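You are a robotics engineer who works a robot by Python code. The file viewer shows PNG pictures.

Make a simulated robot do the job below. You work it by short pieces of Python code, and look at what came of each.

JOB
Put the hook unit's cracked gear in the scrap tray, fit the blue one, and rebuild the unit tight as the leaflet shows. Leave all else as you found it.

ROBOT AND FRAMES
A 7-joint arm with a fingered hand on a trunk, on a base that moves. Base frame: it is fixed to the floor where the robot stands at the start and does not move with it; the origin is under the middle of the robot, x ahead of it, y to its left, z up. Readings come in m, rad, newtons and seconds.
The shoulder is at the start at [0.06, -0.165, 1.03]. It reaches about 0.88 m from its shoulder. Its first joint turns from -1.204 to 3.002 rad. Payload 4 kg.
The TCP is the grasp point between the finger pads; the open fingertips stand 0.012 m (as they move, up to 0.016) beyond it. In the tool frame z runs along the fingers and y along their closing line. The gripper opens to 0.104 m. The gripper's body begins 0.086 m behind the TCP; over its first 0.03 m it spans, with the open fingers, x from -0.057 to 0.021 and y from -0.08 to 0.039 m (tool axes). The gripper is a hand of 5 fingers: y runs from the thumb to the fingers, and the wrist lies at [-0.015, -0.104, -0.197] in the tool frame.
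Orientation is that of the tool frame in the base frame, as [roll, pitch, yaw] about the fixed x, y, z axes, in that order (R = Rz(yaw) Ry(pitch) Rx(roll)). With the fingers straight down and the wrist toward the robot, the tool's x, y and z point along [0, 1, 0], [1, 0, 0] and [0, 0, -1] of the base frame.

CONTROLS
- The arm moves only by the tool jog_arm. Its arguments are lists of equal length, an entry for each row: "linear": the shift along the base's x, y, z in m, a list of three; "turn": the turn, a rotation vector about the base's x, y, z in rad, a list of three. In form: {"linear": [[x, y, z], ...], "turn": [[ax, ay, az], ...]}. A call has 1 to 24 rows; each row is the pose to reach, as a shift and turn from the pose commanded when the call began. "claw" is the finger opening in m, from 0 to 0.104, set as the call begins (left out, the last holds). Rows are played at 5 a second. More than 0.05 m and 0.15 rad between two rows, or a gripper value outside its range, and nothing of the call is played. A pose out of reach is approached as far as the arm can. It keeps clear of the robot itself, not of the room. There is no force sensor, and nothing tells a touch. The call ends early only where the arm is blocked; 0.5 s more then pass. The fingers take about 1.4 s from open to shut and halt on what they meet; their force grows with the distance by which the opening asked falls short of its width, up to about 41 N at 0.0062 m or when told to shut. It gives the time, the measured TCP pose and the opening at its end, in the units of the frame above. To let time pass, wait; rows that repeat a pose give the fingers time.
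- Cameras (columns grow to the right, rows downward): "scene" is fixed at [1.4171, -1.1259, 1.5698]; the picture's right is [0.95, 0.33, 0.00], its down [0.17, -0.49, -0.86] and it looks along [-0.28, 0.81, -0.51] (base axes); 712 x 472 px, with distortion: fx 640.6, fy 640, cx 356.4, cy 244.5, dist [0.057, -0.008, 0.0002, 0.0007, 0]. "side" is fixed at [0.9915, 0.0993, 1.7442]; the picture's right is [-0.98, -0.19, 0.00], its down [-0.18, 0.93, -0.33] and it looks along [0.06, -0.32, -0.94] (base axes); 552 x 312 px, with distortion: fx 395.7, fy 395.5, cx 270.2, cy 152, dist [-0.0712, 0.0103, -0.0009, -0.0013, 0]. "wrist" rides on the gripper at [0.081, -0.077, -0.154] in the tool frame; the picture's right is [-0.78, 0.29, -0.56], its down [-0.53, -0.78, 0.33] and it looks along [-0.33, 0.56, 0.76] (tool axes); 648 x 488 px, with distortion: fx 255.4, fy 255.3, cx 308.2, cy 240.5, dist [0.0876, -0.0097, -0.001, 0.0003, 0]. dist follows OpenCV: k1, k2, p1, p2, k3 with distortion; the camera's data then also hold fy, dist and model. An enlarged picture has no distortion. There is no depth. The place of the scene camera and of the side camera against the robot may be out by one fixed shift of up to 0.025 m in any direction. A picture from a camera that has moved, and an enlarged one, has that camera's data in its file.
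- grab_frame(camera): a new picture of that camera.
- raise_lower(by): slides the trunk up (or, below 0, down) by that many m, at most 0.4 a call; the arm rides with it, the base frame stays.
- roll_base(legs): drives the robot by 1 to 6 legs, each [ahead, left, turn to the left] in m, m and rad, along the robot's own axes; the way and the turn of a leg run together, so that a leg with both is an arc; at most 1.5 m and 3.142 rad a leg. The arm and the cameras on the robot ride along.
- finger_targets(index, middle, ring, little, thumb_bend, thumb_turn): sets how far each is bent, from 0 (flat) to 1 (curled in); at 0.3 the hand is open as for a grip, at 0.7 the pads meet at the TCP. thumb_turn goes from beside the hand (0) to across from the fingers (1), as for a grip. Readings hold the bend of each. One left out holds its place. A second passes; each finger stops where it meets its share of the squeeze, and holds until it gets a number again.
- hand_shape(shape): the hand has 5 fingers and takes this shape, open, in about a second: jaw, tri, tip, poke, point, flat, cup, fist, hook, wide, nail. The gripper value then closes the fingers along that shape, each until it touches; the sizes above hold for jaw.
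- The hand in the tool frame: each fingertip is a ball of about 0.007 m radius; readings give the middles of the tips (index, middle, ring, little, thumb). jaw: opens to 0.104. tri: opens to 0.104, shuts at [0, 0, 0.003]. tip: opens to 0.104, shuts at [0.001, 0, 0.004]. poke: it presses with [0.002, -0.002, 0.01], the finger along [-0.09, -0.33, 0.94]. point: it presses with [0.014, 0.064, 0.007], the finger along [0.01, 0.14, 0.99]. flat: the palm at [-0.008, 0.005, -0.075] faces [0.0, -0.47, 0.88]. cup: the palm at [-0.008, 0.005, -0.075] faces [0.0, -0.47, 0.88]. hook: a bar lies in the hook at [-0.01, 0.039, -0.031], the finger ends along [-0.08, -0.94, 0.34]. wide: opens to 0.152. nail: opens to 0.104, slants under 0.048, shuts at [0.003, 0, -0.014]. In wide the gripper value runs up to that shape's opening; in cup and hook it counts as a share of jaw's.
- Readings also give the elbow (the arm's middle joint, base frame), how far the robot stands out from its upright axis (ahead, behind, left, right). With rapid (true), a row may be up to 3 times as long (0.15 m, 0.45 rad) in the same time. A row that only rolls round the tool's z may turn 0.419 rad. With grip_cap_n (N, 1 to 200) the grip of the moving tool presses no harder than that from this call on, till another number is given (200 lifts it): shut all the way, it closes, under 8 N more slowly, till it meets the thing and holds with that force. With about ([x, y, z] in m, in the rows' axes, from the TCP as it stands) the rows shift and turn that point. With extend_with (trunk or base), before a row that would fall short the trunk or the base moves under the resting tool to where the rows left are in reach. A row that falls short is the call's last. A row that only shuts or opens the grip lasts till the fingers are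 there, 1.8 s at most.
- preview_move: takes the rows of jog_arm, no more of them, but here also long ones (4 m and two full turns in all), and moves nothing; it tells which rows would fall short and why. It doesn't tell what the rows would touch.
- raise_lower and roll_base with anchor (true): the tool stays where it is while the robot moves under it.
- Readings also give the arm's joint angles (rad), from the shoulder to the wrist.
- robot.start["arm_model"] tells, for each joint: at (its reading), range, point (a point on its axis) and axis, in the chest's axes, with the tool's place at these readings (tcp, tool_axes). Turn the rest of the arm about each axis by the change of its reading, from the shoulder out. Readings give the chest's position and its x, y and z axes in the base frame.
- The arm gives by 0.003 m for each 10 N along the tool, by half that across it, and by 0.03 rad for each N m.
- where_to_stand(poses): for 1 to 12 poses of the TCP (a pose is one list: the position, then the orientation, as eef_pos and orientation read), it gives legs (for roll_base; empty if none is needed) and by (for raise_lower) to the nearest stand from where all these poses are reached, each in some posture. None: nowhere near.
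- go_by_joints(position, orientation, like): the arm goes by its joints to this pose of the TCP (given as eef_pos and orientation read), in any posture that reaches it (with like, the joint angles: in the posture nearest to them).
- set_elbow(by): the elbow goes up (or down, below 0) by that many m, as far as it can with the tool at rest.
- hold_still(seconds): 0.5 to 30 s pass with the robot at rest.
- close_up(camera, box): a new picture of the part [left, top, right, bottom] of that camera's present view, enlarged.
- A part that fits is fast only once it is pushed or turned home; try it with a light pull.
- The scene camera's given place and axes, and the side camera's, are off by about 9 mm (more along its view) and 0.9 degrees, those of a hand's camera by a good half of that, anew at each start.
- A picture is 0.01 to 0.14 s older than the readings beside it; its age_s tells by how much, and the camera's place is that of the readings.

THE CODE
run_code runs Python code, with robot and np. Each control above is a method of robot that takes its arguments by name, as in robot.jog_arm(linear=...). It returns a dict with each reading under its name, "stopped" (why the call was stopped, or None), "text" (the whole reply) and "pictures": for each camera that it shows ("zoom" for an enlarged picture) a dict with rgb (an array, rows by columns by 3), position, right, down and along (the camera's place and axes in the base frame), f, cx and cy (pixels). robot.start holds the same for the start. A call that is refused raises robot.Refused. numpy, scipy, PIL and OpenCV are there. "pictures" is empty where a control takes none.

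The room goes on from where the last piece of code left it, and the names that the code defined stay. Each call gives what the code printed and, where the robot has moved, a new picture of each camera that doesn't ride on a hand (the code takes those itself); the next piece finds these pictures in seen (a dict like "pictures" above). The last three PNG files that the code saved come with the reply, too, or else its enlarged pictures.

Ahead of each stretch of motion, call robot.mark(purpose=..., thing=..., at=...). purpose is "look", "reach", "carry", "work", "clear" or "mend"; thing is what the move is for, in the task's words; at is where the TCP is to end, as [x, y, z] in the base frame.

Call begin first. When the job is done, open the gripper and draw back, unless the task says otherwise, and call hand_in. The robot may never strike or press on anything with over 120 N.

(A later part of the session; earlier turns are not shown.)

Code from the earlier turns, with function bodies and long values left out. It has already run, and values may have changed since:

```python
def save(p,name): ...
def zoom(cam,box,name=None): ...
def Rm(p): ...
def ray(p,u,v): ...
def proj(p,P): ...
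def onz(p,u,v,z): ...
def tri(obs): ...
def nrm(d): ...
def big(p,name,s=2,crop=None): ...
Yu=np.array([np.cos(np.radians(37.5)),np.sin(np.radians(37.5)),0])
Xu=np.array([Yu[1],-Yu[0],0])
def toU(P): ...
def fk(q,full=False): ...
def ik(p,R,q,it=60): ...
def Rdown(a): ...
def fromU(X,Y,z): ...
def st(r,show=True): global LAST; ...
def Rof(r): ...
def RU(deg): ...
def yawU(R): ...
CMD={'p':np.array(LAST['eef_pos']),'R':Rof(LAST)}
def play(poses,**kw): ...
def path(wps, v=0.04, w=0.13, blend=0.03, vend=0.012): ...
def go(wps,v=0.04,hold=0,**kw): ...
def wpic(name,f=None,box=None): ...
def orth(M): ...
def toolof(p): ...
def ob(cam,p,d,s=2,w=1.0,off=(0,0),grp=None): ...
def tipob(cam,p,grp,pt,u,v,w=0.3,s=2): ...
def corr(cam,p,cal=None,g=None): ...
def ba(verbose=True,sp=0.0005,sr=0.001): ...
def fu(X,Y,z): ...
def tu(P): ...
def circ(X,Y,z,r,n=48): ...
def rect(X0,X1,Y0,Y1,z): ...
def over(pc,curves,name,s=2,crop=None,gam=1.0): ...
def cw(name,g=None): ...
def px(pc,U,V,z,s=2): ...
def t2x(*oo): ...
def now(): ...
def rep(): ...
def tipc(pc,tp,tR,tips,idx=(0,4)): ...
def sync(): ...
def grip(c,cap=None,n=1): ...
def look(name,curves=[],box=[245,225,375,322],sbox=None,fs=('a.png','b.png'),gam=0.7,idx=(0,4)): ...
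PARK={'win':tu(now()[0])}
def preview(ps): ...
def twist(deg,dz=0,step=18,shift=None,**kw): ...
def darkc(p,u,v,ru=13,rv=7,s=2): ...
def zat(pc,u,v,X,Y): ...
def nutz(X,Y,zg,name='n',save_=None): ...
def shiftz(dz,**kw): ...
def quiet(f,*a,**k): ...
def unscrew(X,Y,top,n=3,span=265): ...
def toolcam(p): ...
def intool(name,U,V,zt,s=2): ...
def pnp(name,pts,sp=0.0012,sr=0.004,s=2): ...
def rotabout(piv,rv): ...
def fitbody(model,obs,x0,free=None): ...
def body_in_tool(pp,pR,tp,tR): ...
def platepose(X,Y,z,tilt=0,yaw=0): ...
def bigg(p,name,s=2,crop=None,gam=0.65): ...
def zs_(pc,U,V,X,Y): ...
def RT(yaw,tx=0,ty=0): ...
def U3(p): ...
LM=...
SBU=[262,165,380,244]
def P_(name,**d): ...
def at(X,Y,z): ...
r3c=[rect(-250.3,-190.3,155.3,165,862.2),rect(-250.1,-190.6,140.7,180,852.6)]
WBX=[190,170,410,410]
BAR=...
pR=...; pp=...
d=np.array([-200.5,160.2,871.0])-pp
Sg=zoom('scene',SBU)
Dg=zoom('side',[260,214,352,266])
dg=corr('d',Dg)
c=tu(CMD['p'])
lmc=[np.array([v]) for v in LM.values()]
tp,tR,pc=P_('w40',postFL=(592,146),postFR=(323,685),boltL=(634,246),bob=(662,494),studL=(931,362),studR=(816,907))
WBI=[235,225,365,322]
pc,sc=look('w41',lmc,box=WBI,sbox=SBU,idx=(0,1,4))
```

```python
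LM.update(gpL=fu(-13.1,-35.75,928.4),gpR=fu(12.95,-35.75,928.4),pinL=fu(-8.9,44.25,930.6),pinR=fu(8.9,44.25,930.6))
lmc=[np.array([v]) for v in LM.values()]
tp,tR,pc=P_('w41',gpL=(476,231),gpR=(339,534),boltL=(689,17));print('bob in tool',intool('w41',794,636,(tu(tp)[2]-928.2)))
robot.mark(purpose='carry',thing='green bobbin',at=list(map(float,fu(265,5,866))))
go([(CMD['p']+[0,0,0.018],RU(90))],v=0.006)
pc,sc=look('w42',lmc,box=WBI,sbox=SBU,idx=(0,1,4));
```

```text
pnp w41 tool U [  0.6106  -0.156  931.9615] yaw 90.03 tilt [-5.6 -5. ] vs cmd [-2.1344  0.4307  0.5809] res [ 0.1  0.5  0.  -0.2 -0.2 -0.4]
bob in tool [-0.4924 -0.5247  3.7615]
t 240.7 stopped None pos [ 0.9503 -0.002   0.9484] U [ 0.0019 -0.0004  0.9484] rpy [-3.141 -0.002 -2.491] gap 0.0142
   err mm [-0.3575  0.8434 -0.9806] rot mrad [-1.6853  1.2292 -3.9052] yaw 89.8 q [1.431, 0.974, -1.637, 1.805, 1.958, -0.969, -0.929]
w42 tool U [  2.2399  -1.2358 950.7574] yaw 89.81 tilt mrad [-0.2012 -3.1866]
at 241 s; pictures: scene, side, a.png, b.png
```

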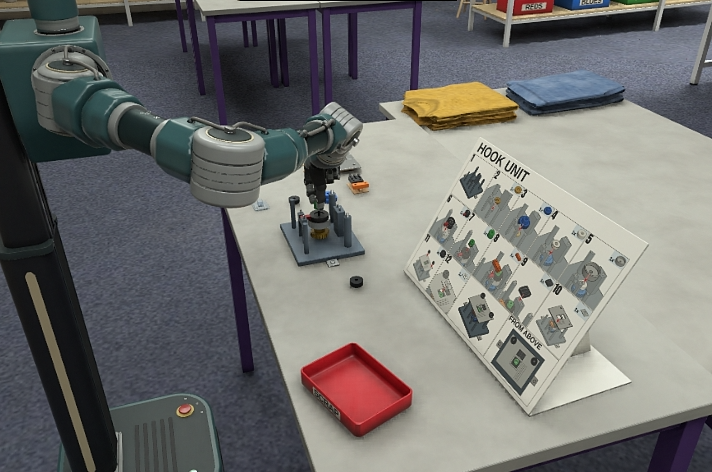

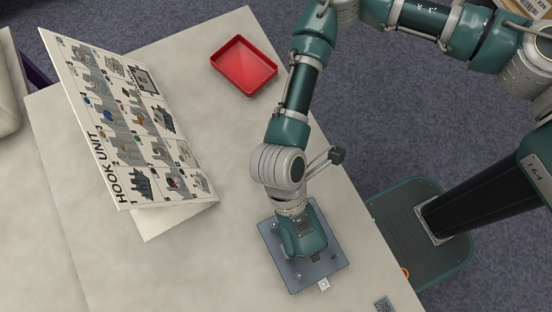

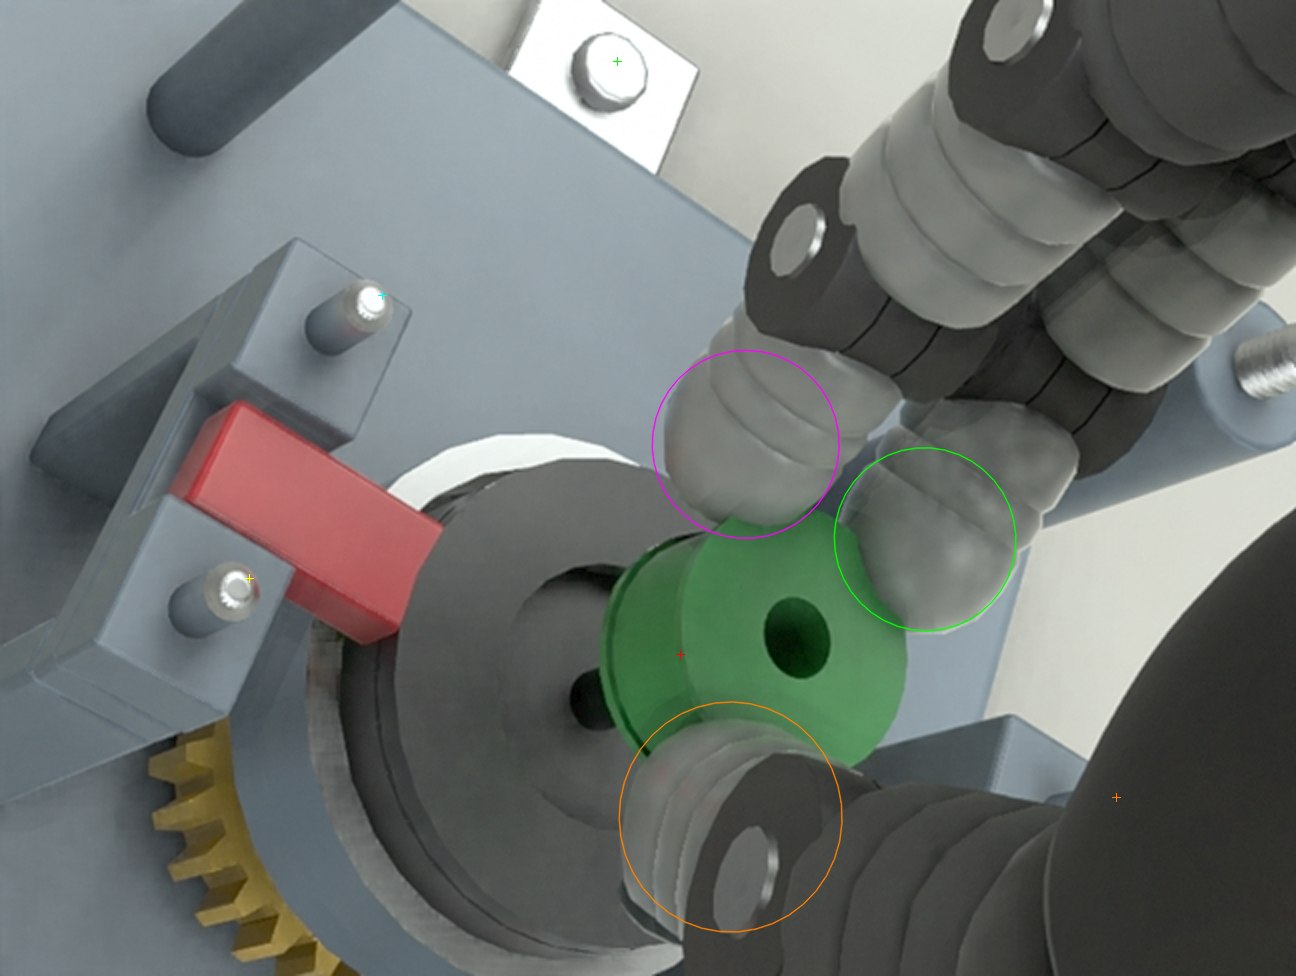

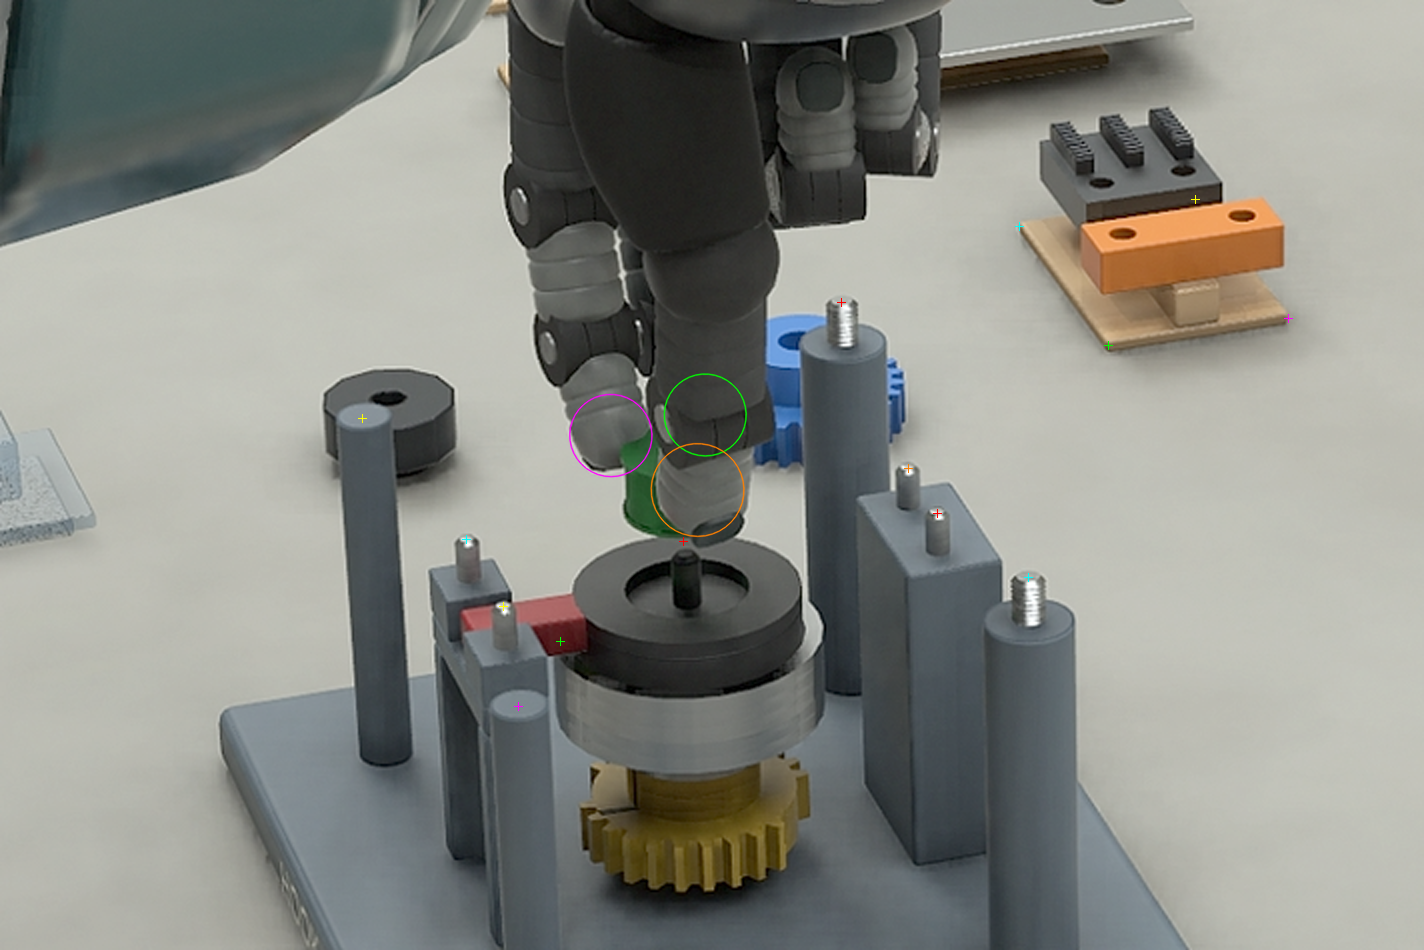

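```python
print('case pin',zs_(sc,685,553,0,0),zs_(sc,686,603,0,0))
c=tu(CMD['p'])
go([(fu(c[0]+10,c[1],972),RU(90),0.02),(fu(110,2,972),RU(90)),(fu(245,5,925),RU(90)),(fu(265,5,890),RU(90),0.025),(fu(265,5,873),RU(90),0.012),(fu(265,5,866.8),RU(90),0.004)]);rep()
PARK['bob']=tu(CMD['p'])
robot.mark(purpose='clear',thing='green bobbin',at=list(map(float,fu(265,5,900))))
grip(0.036)
pc,sc=look('w43',[circ(263,5,850.5,10.5),circ(263,5,863.3,10.5)],box=WBI,idx=(0,1,4));
Dc=zoom('side',[260,214,352,266]);bigg(Dc,'c.png')
```

```text
case pin [  0.1019   0.3994 925.8347] [  0.0486   0.1906 915.817 ]
t 243.7 stopped None pos [ 1.1153 -0.2069  0.8651] U [0.2649 0.0058 0.8651] rpy [ 3.14  -0.002 -2.491] gap 0.0141
   err mm [ 0.5595  0.6033 -1.7   ] rot mrad [ 0.051   2.5562 -3.9074] yaw 89.8 q [1.216, 1.175, -1.593, 1.229, 2.243, -1.243, -1.763]
cam-tool U [262.7872   2.5987 865.1579] cmd U [265.    5.  866.8] read U [264.862    5.8111 865.1   ] rot err mrad [-2.4374  4.3065 -1.5657]
t 245.5 stopped None pos [ 1.1153 -0.2071  0.8653] U [0.265  0.0057 0.8653] rpy [-3.141 -0.002 -2.491] gap 0.0358
   err mm [ 0.5595  0.4033 -1.5   ] rot mrad [-1.6853  1.2292 -3.9052] yaw 89.8 q [1.218, 1.176, -1.593, 1.23, 2.243, -1.243, -1.763]
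   tips [  9.2  24.6   3.7  -8.9  25.5   4.7 -24.9  -6.  -55.8 -35.8  -9.  -61.2  -0.5 -26.    3.2]
w43 tool U [262.9444   2.373  865.3262] yaw 89.89 tilt mrad [-0.0989 -4.7216]
at 245 s; pictures: scene, side, a.png, b.png, c.png
```

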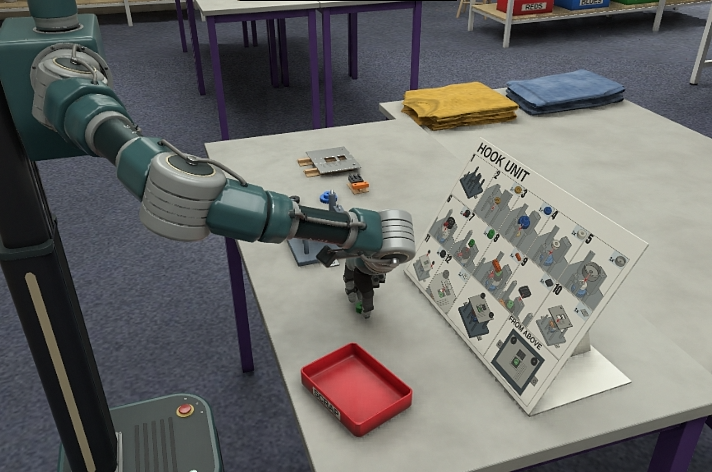

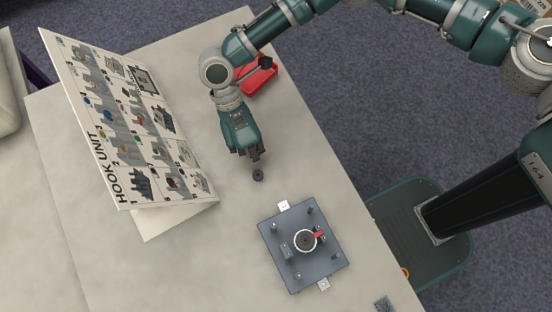

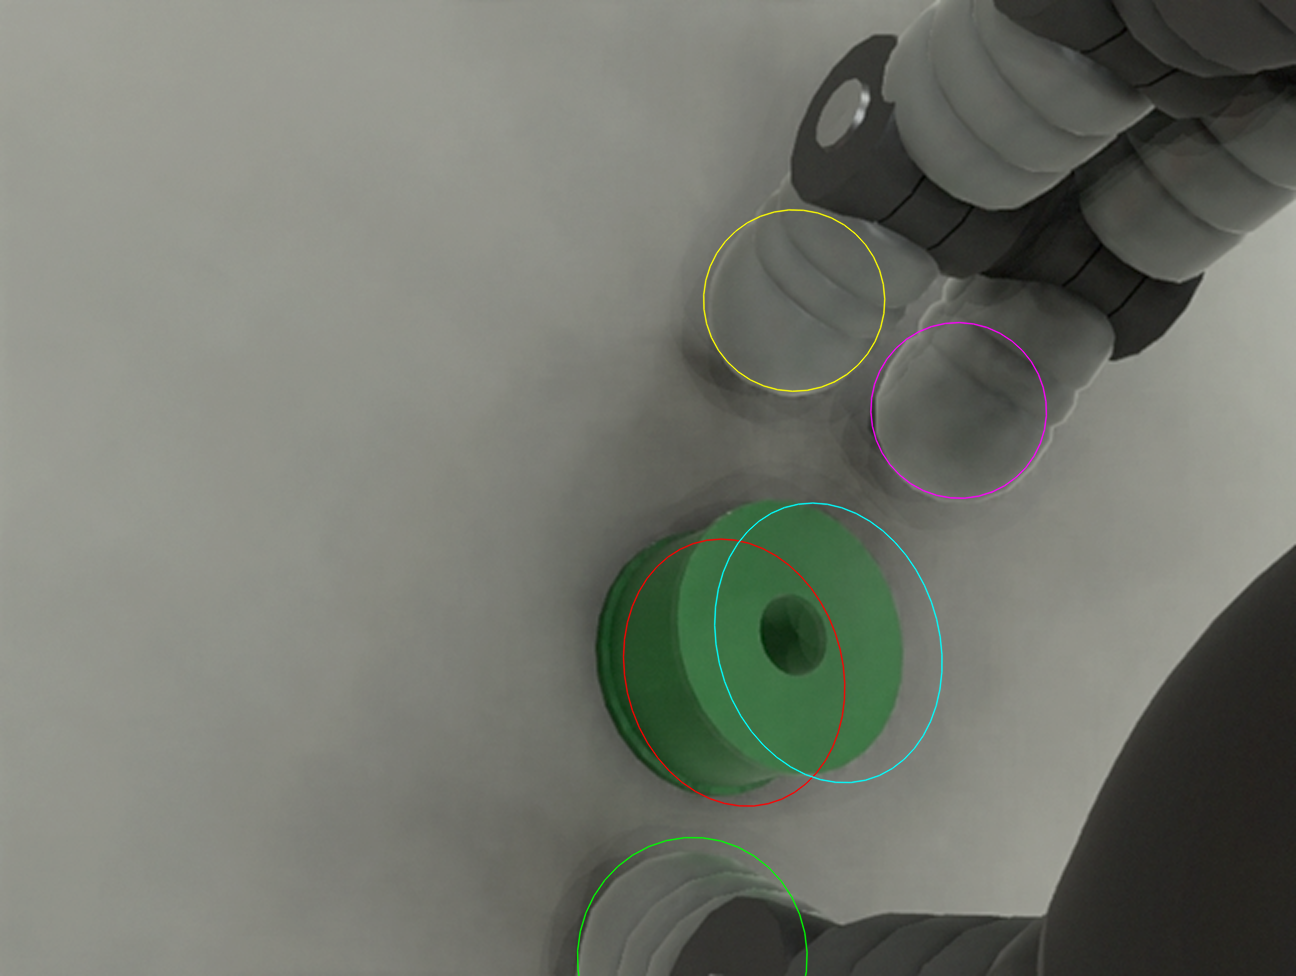

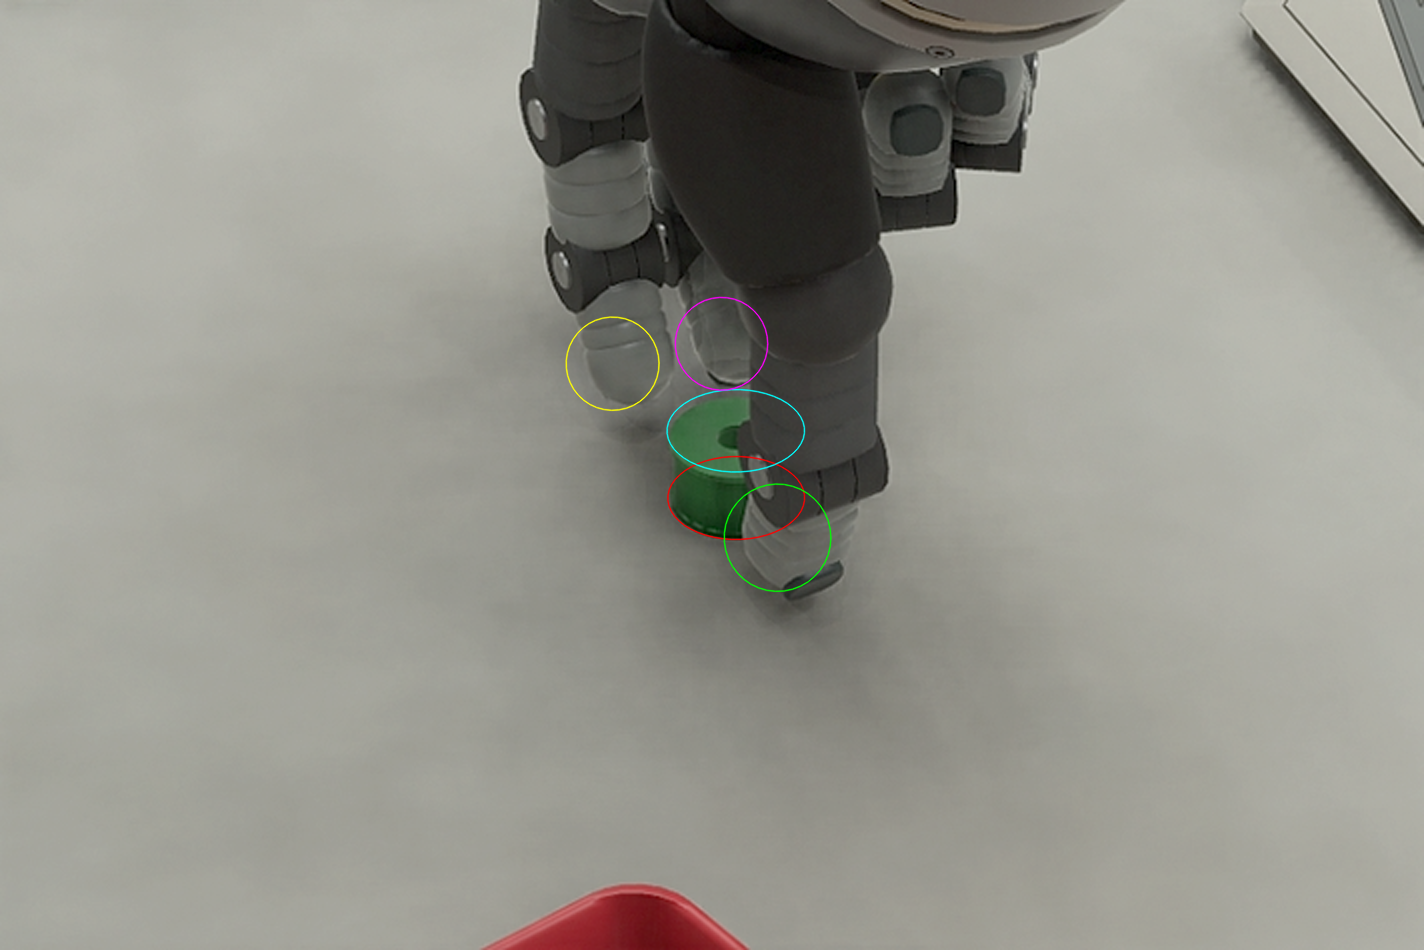

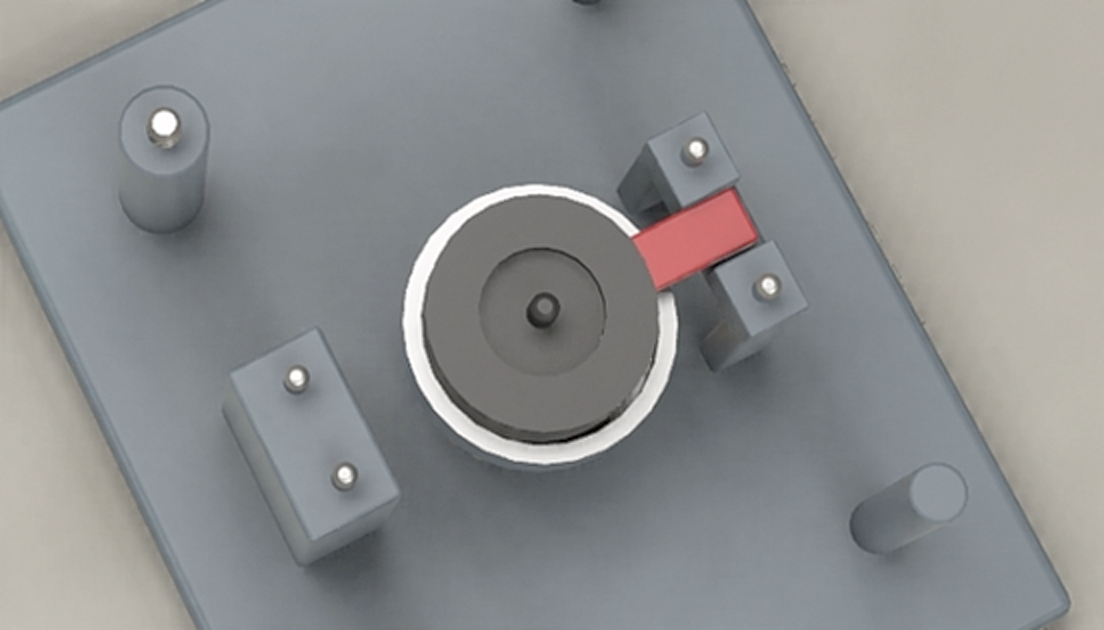

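```python
dc=corr('d',Dc);print('case',px(dc,543,308,925.8),'tab',px(dc,735,189,919.8),px(dc,759,240,919.8),'slot',px(dc,737,178,921.6),px(dc,773,240,921.6),px(dc,707,270,921.6))
robot.mark(purpose='reach',thing='bobbin case',at=list(map(float,fu(0,0,921.2))))
c=tu(CMD['p'])
go([(fu(c[0],c[1],890),RU(90),0.02),(fu(215,5,945),RU(90)),(fu(90,0,975),RU(90)),(at(10,0,972),RU(90),0.03),(at(0.5,0.3,955),RU(90),0.02),(at(0.5,0.3,936),RU(90),0.012)],claw=0.054);rep()
pc,sc=look('w44',lmc,box=WBX,sbox=SBU,idx=(0,1,4));
```

```text
case [  1.0045   0.3557 925.8   ] tab [  4.6819 -40.2596 919.8   ] [ -4.9189 -39.7703 919.8   ] slot [  6.0691 -41.1614 921.6   ] [ -6.109  -41.6292 921.6   ] [ -5.5561 -28.8408 921.6   ]
t 248.5 stopped None pos [ 0.9509 -0.0025  0.9357] U [ 0.0026 -0.0002  0.9357] rpy [-3.141 -0.003 -2.491] gap 0.0514
   err mm [-0.2999  0.5575 -0.3806] rot mrad [-2.2925  2.0238 -3.9049] yaw 89.8 q [1.412, 0.965, -1.649, 1.791, 1.953, -0.949, -0.946]
cam-tool U [  1.4575  -0.709  936.2382] cmd U [  3.245   -0.2867 936.0806] read U [  2.6202  -0.1853 935.7   ] rot err mrad [-2.796   3.0945 -3.3805]
w44 tool U [  1.4575  -0.709  936.2382] yaw 89.81 tilt mrad [ 0.3274 -4.1577]
at 248 s; pictures: scene, side, a.png, b.png
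```

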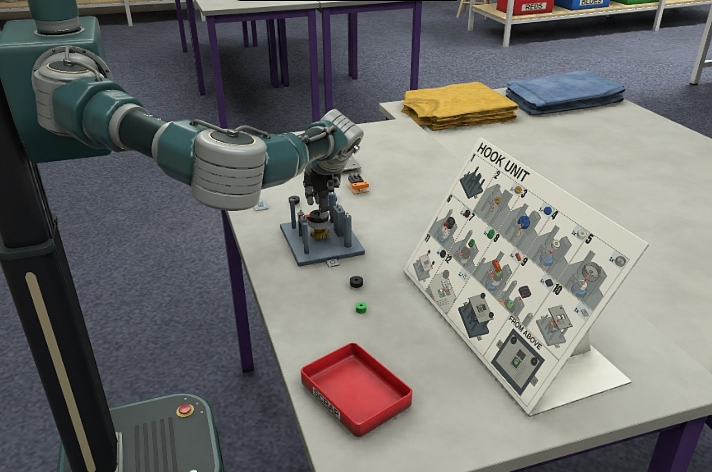

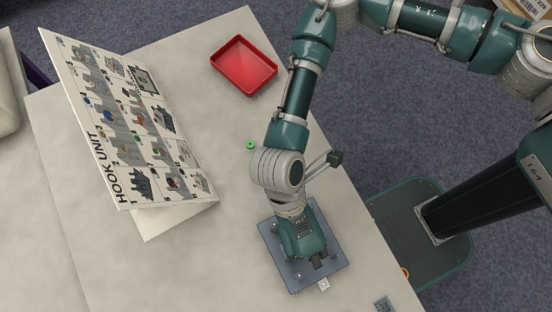

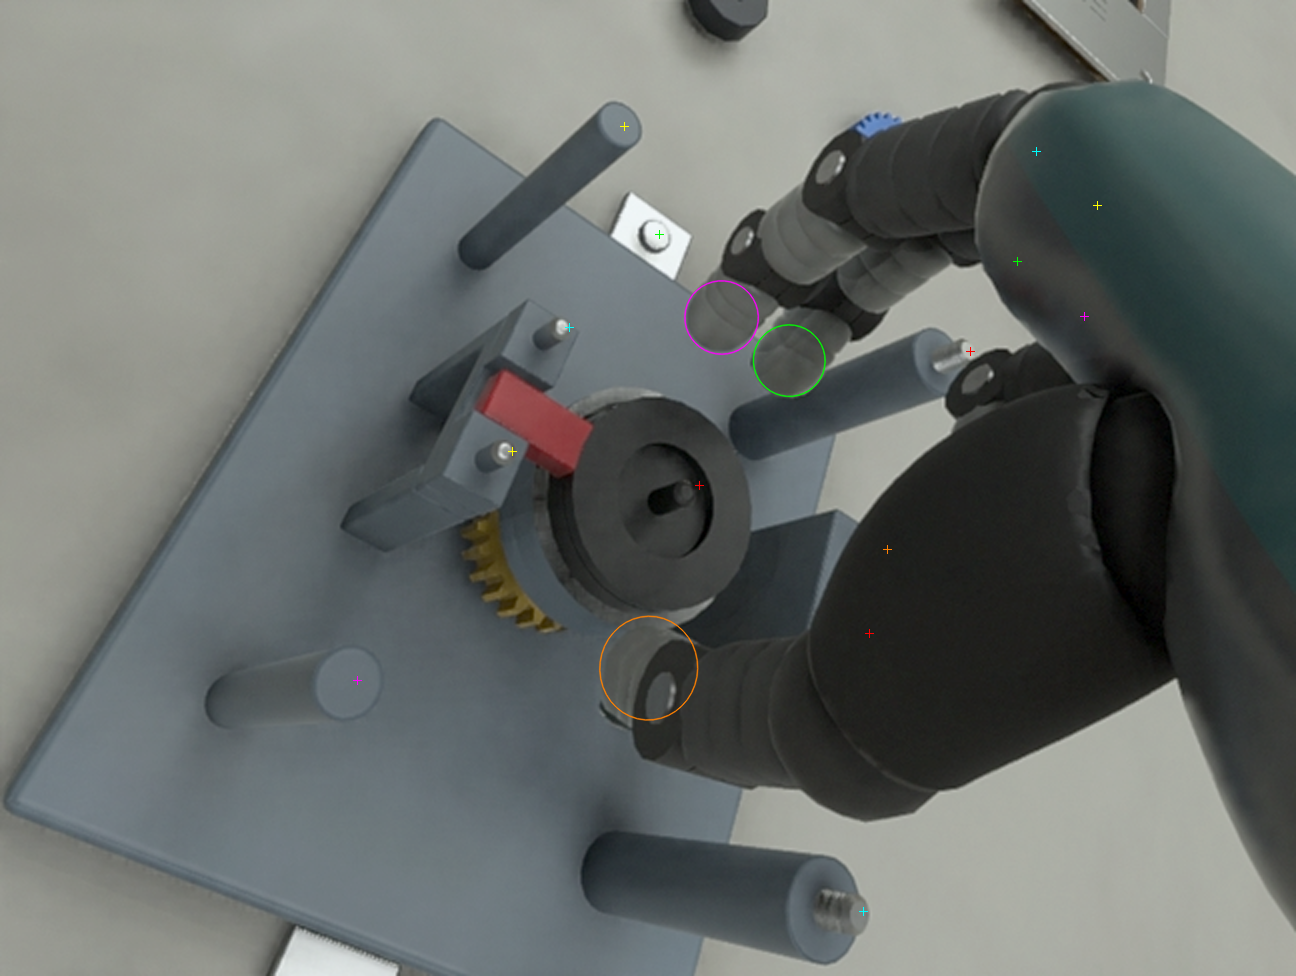

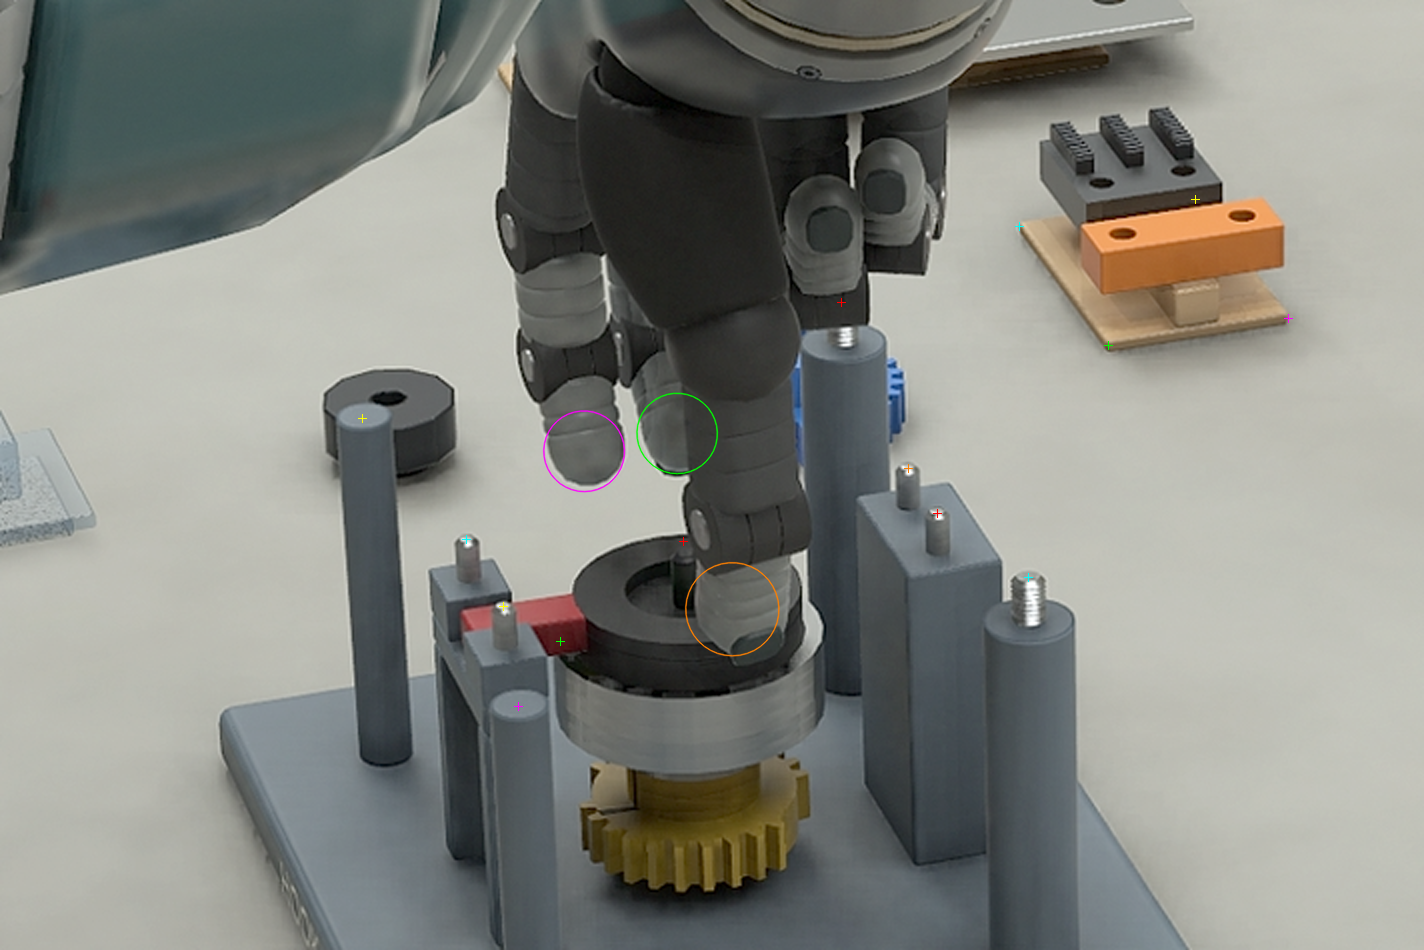

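```python
tp,tR,pc=P_('w44',postFL=(619,125),postFR=(348,682),boltL=(655,235),gpL=(562,326),gpR=(504,451),studR=(857,914))
OFF=tp-CMD['p']
go([(at(0.5,0.2,921.2),RU(90))],v=0.008)
grip(0.0,cap=8)
pc,sc=look('w45',lmc,box=WBI,sbox=SBU,idx=(0,1,4));
```

```text
pnp w44 tool U [  0.6984   0.3679 936.2216] yaw 89.86 tilt [-0.6 -4.1] vs cmd [-2.5466  0.6546  0.1409] res [-0.2  0.1 -0.4 -0.2 -0.  -0.5  0.2  0.6  0.6  0.1  0.1 -0.2]
t 249.3 stopped None pos [ 0.9504 -0.0018  0.9203] U [ 0.0018 -0.0002  0.9203] rpy [-3.141 -0.002 -2.491] gap 0.0514
   err mm [-0.546   1.2022 -0.7591] rot mrad [-1.6853  1.2292 -3.9052] yaw 89.8 q [1.382, 0.958, -1.653, 1.78, 1.939, -0.927, -0.962]
t 250.9 stopped None pos [ 0.9502 -0.0009  0.9201] U [0.0009 0.0002 0.9201] rpy [ 3.14  -0.002 -2.491] gap 0.0331
   err mm [-0.746   2.1022 -0.9591] rot mrad [ 0.051   2.5562 -3.9074] yaw 89.8 q [1.381, 0.958, -1.653, 1.778, 1.939, -0.925, -0.962]
   tips [  8.5  23.7   4.1  -9.   24.4   4.1 -24.4  -8.4 -60.8 -36.4  -8.6 -67.1  -0.3 -23.5   3.3]
w45 tool U [  0.3026  -1.1822 921.024 ] yaw 89.9 tilt mrad [-1.6778 -2.5458]
at 251 s; pictures: scene, side, a.png, b.png
```

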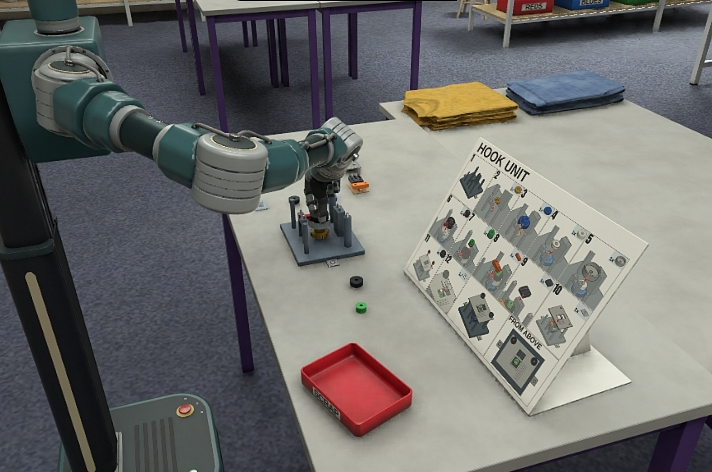

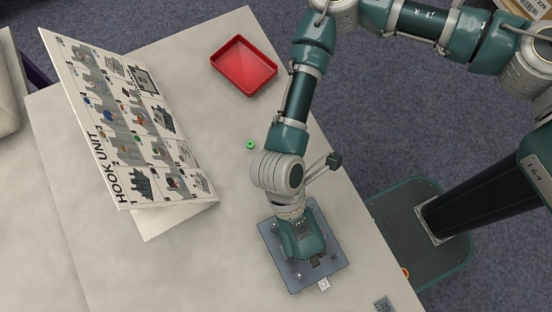

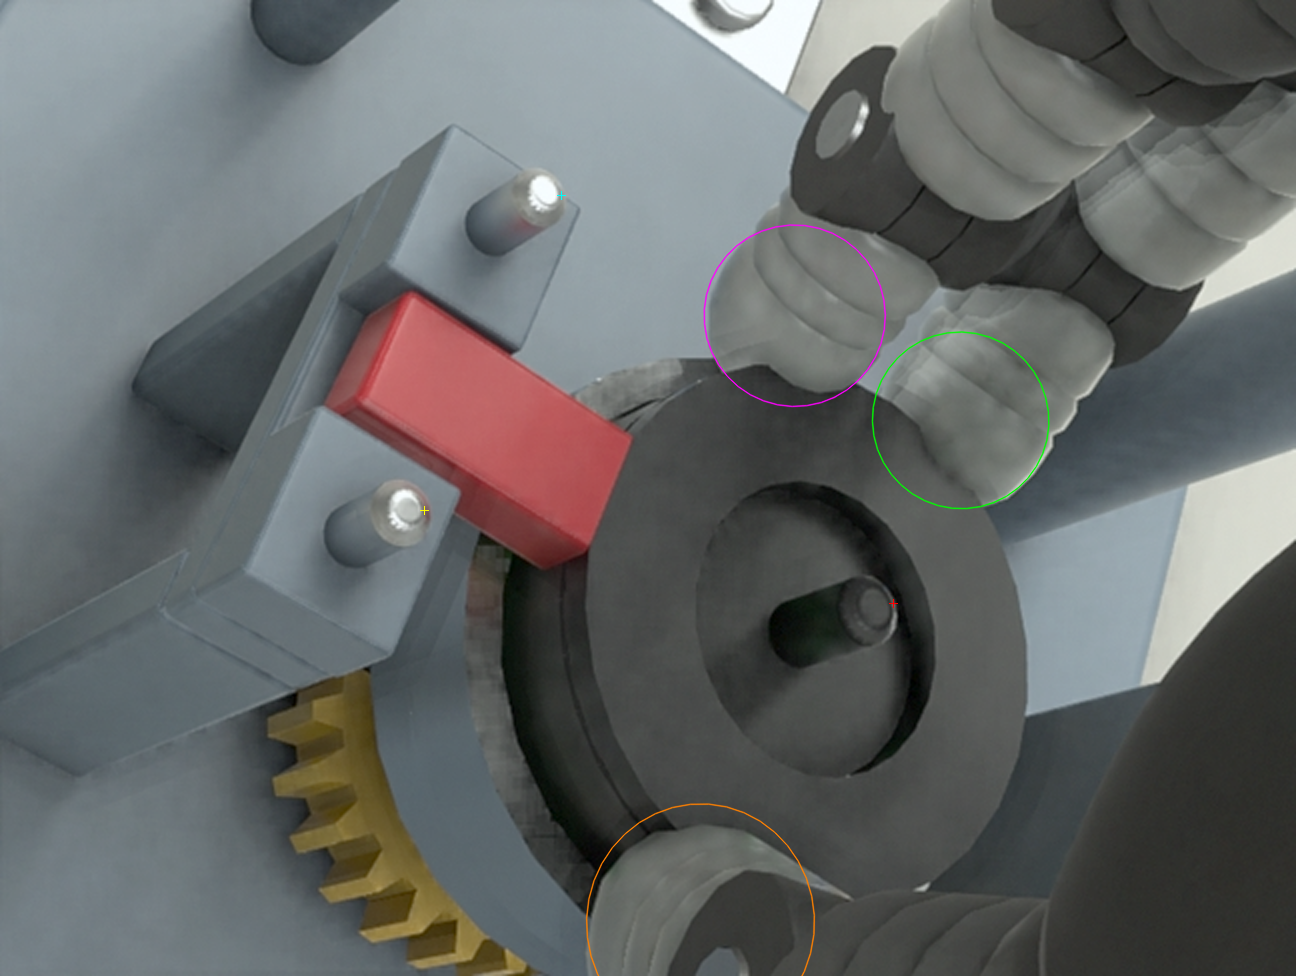

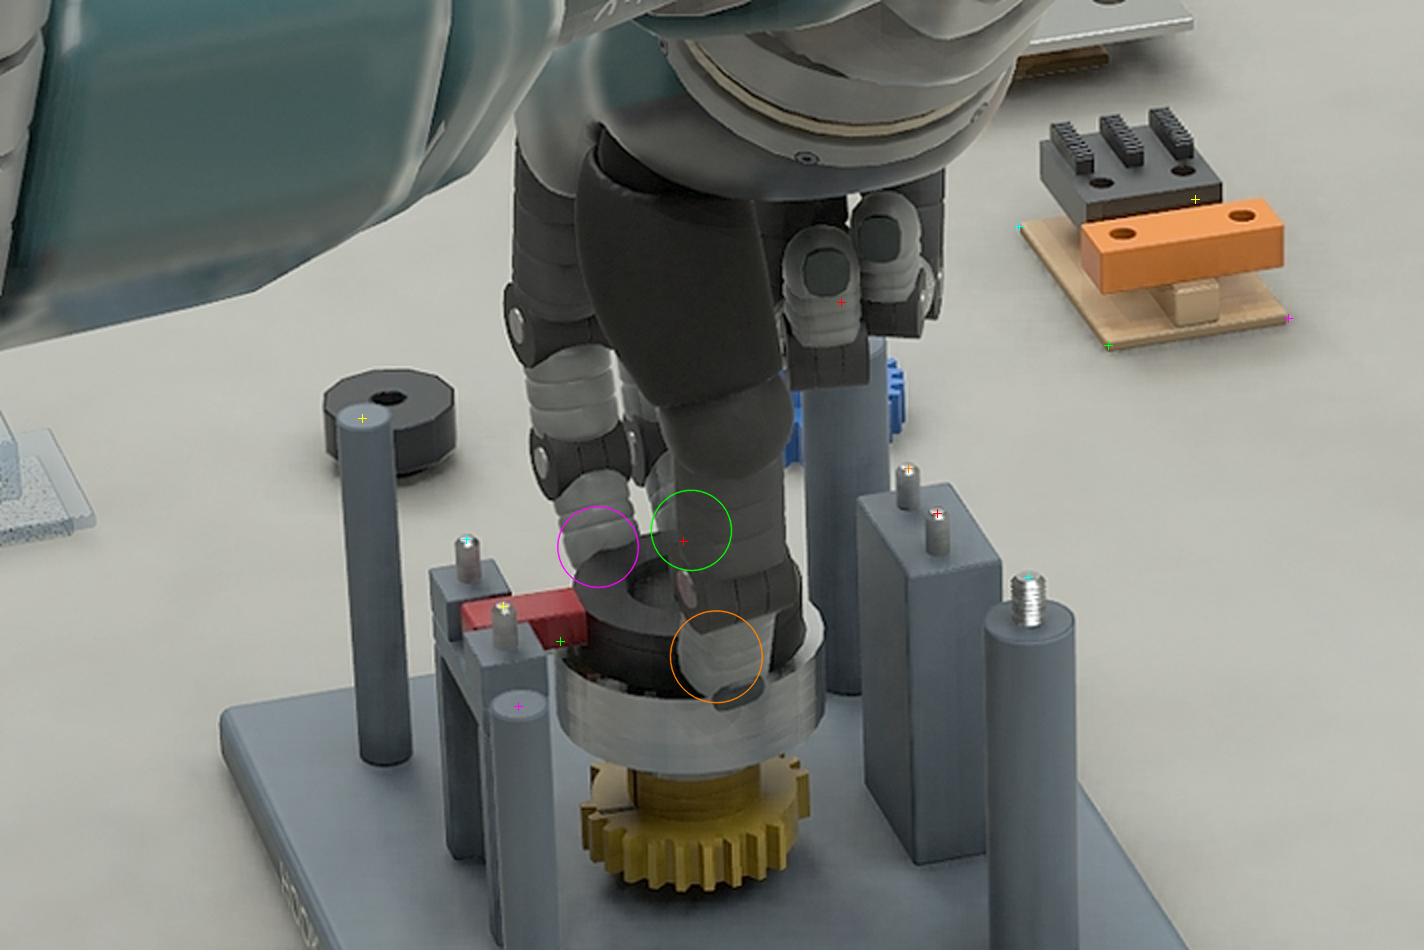

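```python
robot.mark(purpose='carry',thing='bobbin case',at=list(map(float,fu(265,-70,872))))
go([(CMD['p']+[0,0,0.007],RU(90))],v=0.004)
pc,sc=look('w46',lmc+[circ(0,0,910.3,24)],box=WBI,sbox=SBU,idx=(0,1,4));
```

```text
t 251.6 stopped None pos [ 0.9512 -0.0016  0.9279] U [0.0021 0.0006 0.9279] rpy [-3.141 -0.002 -2.493] gap 0.0337
   err mm [ 0.254   1.4022 -0.1591] rot mrad [-1.6841  1.2309 -5.9052] yaw 89.7 q [1.391, 0.965, -1.644, 1.789, 1.941, -0.937, -0.951]
w46 tool U [  0.8074  -1.8687 928.6903] yaw 89.79 tilt mrad [-0.3083 -1.6451]
at 252 s; pictures: scene, side, a.png, b.png
```

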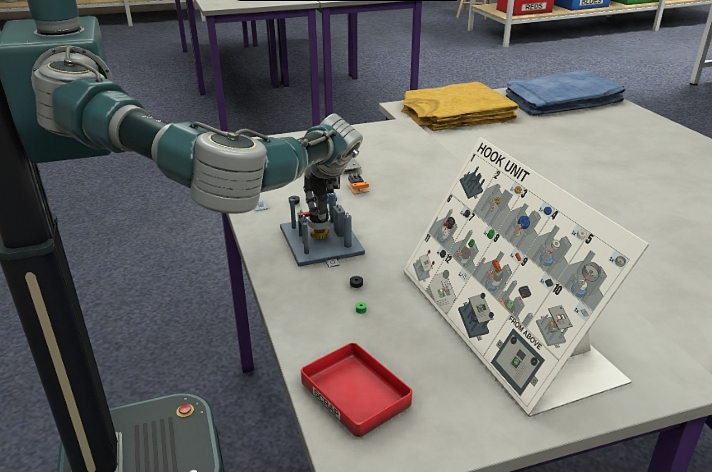

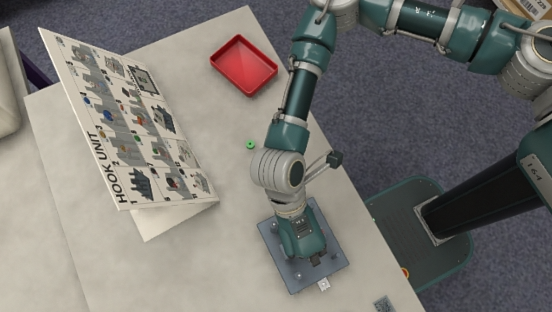

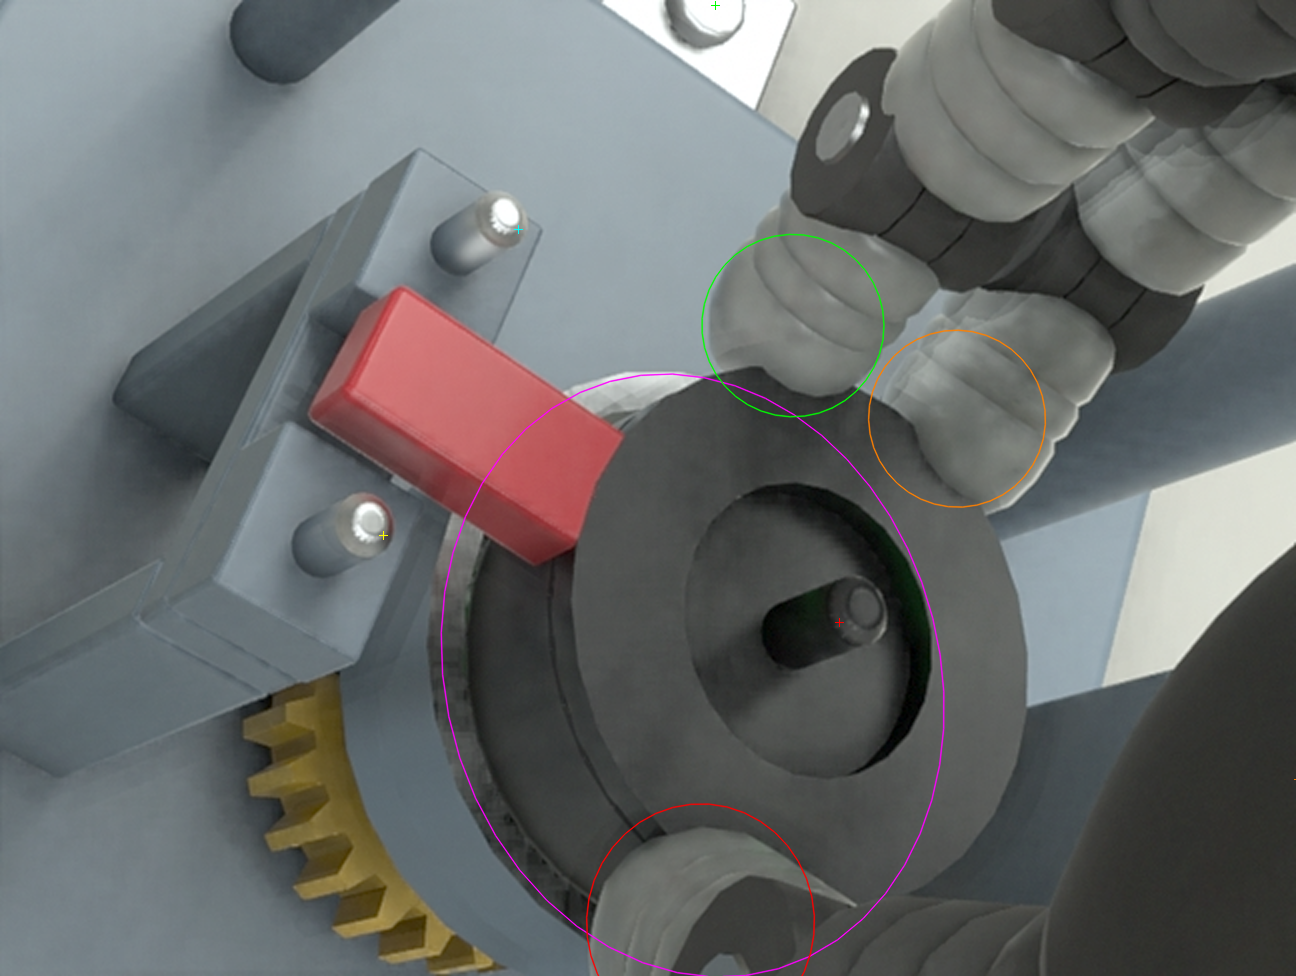

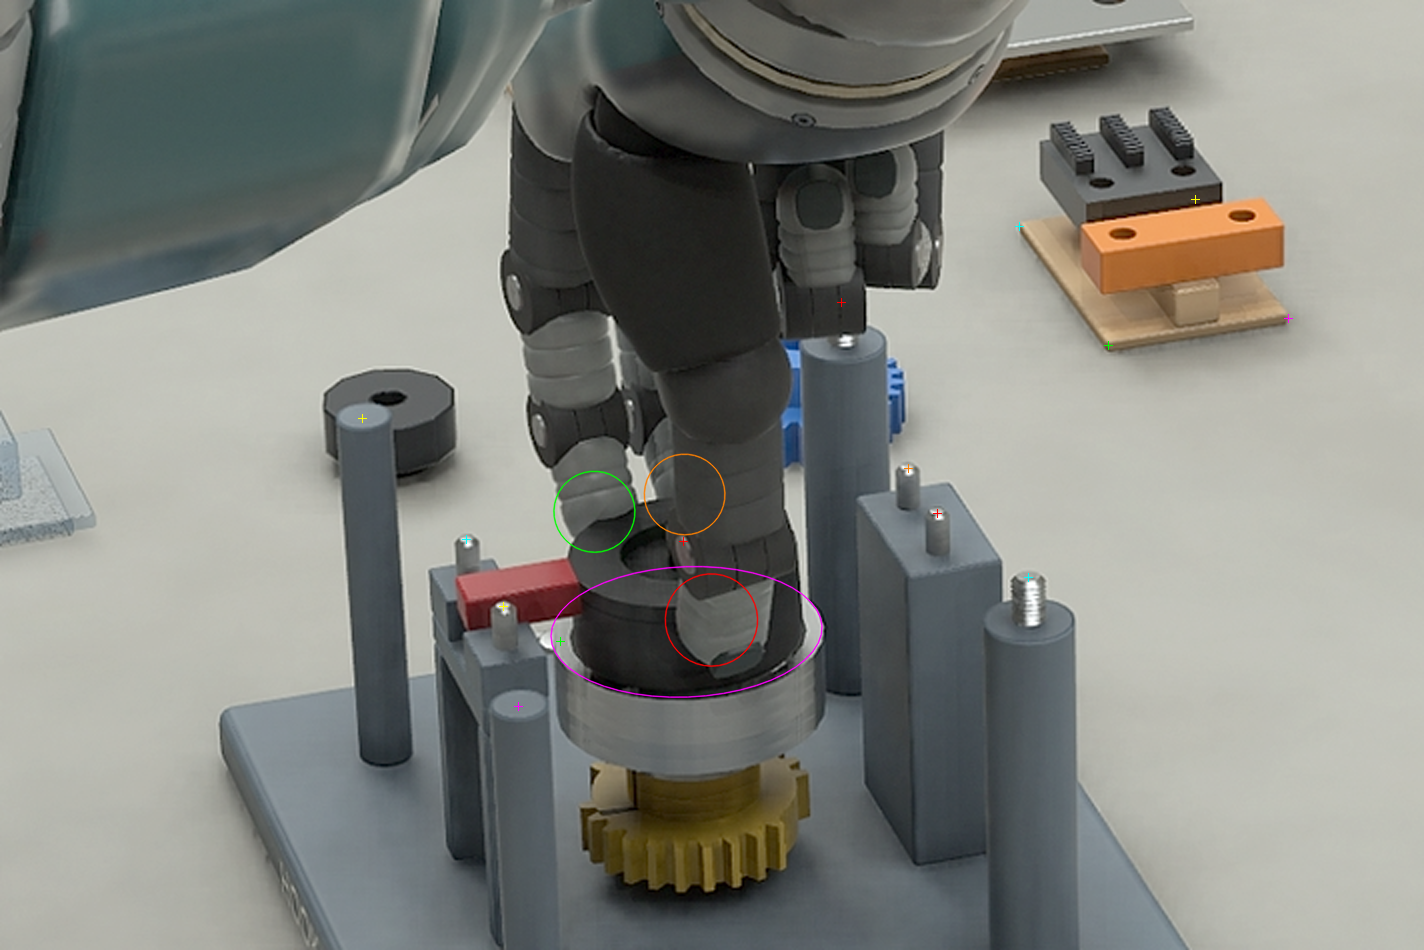

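```python
c=tu(CMD['p'])
go([(fu(c[0],c[1],942),RU(90),0.006),(fu(c[0]+5,c[1],972),RU(90),0.02),(fu(110,-25,975),RU(90)),(fu(245,-68,930),RU(90)),(fu(265,-70,900),RU(90),0.025),(fu(265,-70,882),RU(90),0.012)]);rep()
pc,sc=look('w47',[circ(263.5,-71,850.5,20.2)],box=WBI,idx=(0,1,4));
Dc2=zoom('side',[260,214,352,266]);bigg(Dc2,'c.png')
```

```text
t 255.0 stopped None pos [ 1.0562 -0.2511  0.8815] U [ 0.264  -0.068   0.8815] rpy [-3.141 -0.002 -2.491] gap 0.0337
   err mm [ 0.961   2.0604 -0.5   ] rot mrad [-1.6853  1.2292 -3.9052] yaw 89.8 q [1.26, 1.407, -1.669, 1.545, 2.229, -1.166, -1.714]
cam-tool U [263.2612 -72.1367 883.7954] cmd U [265. -70. 882.] read U [263.9504 -67.9833 881.5   ] rot err mrad [ 0.3194  2.3564 -1.5122]
w47 tool U [263.2612 -72.1367 883.7954] yaw 89.91 tilt mrad [-1.6892 -1.6738]
at 255 s; pictures: scene, side, a.png, b.png, c.png
```

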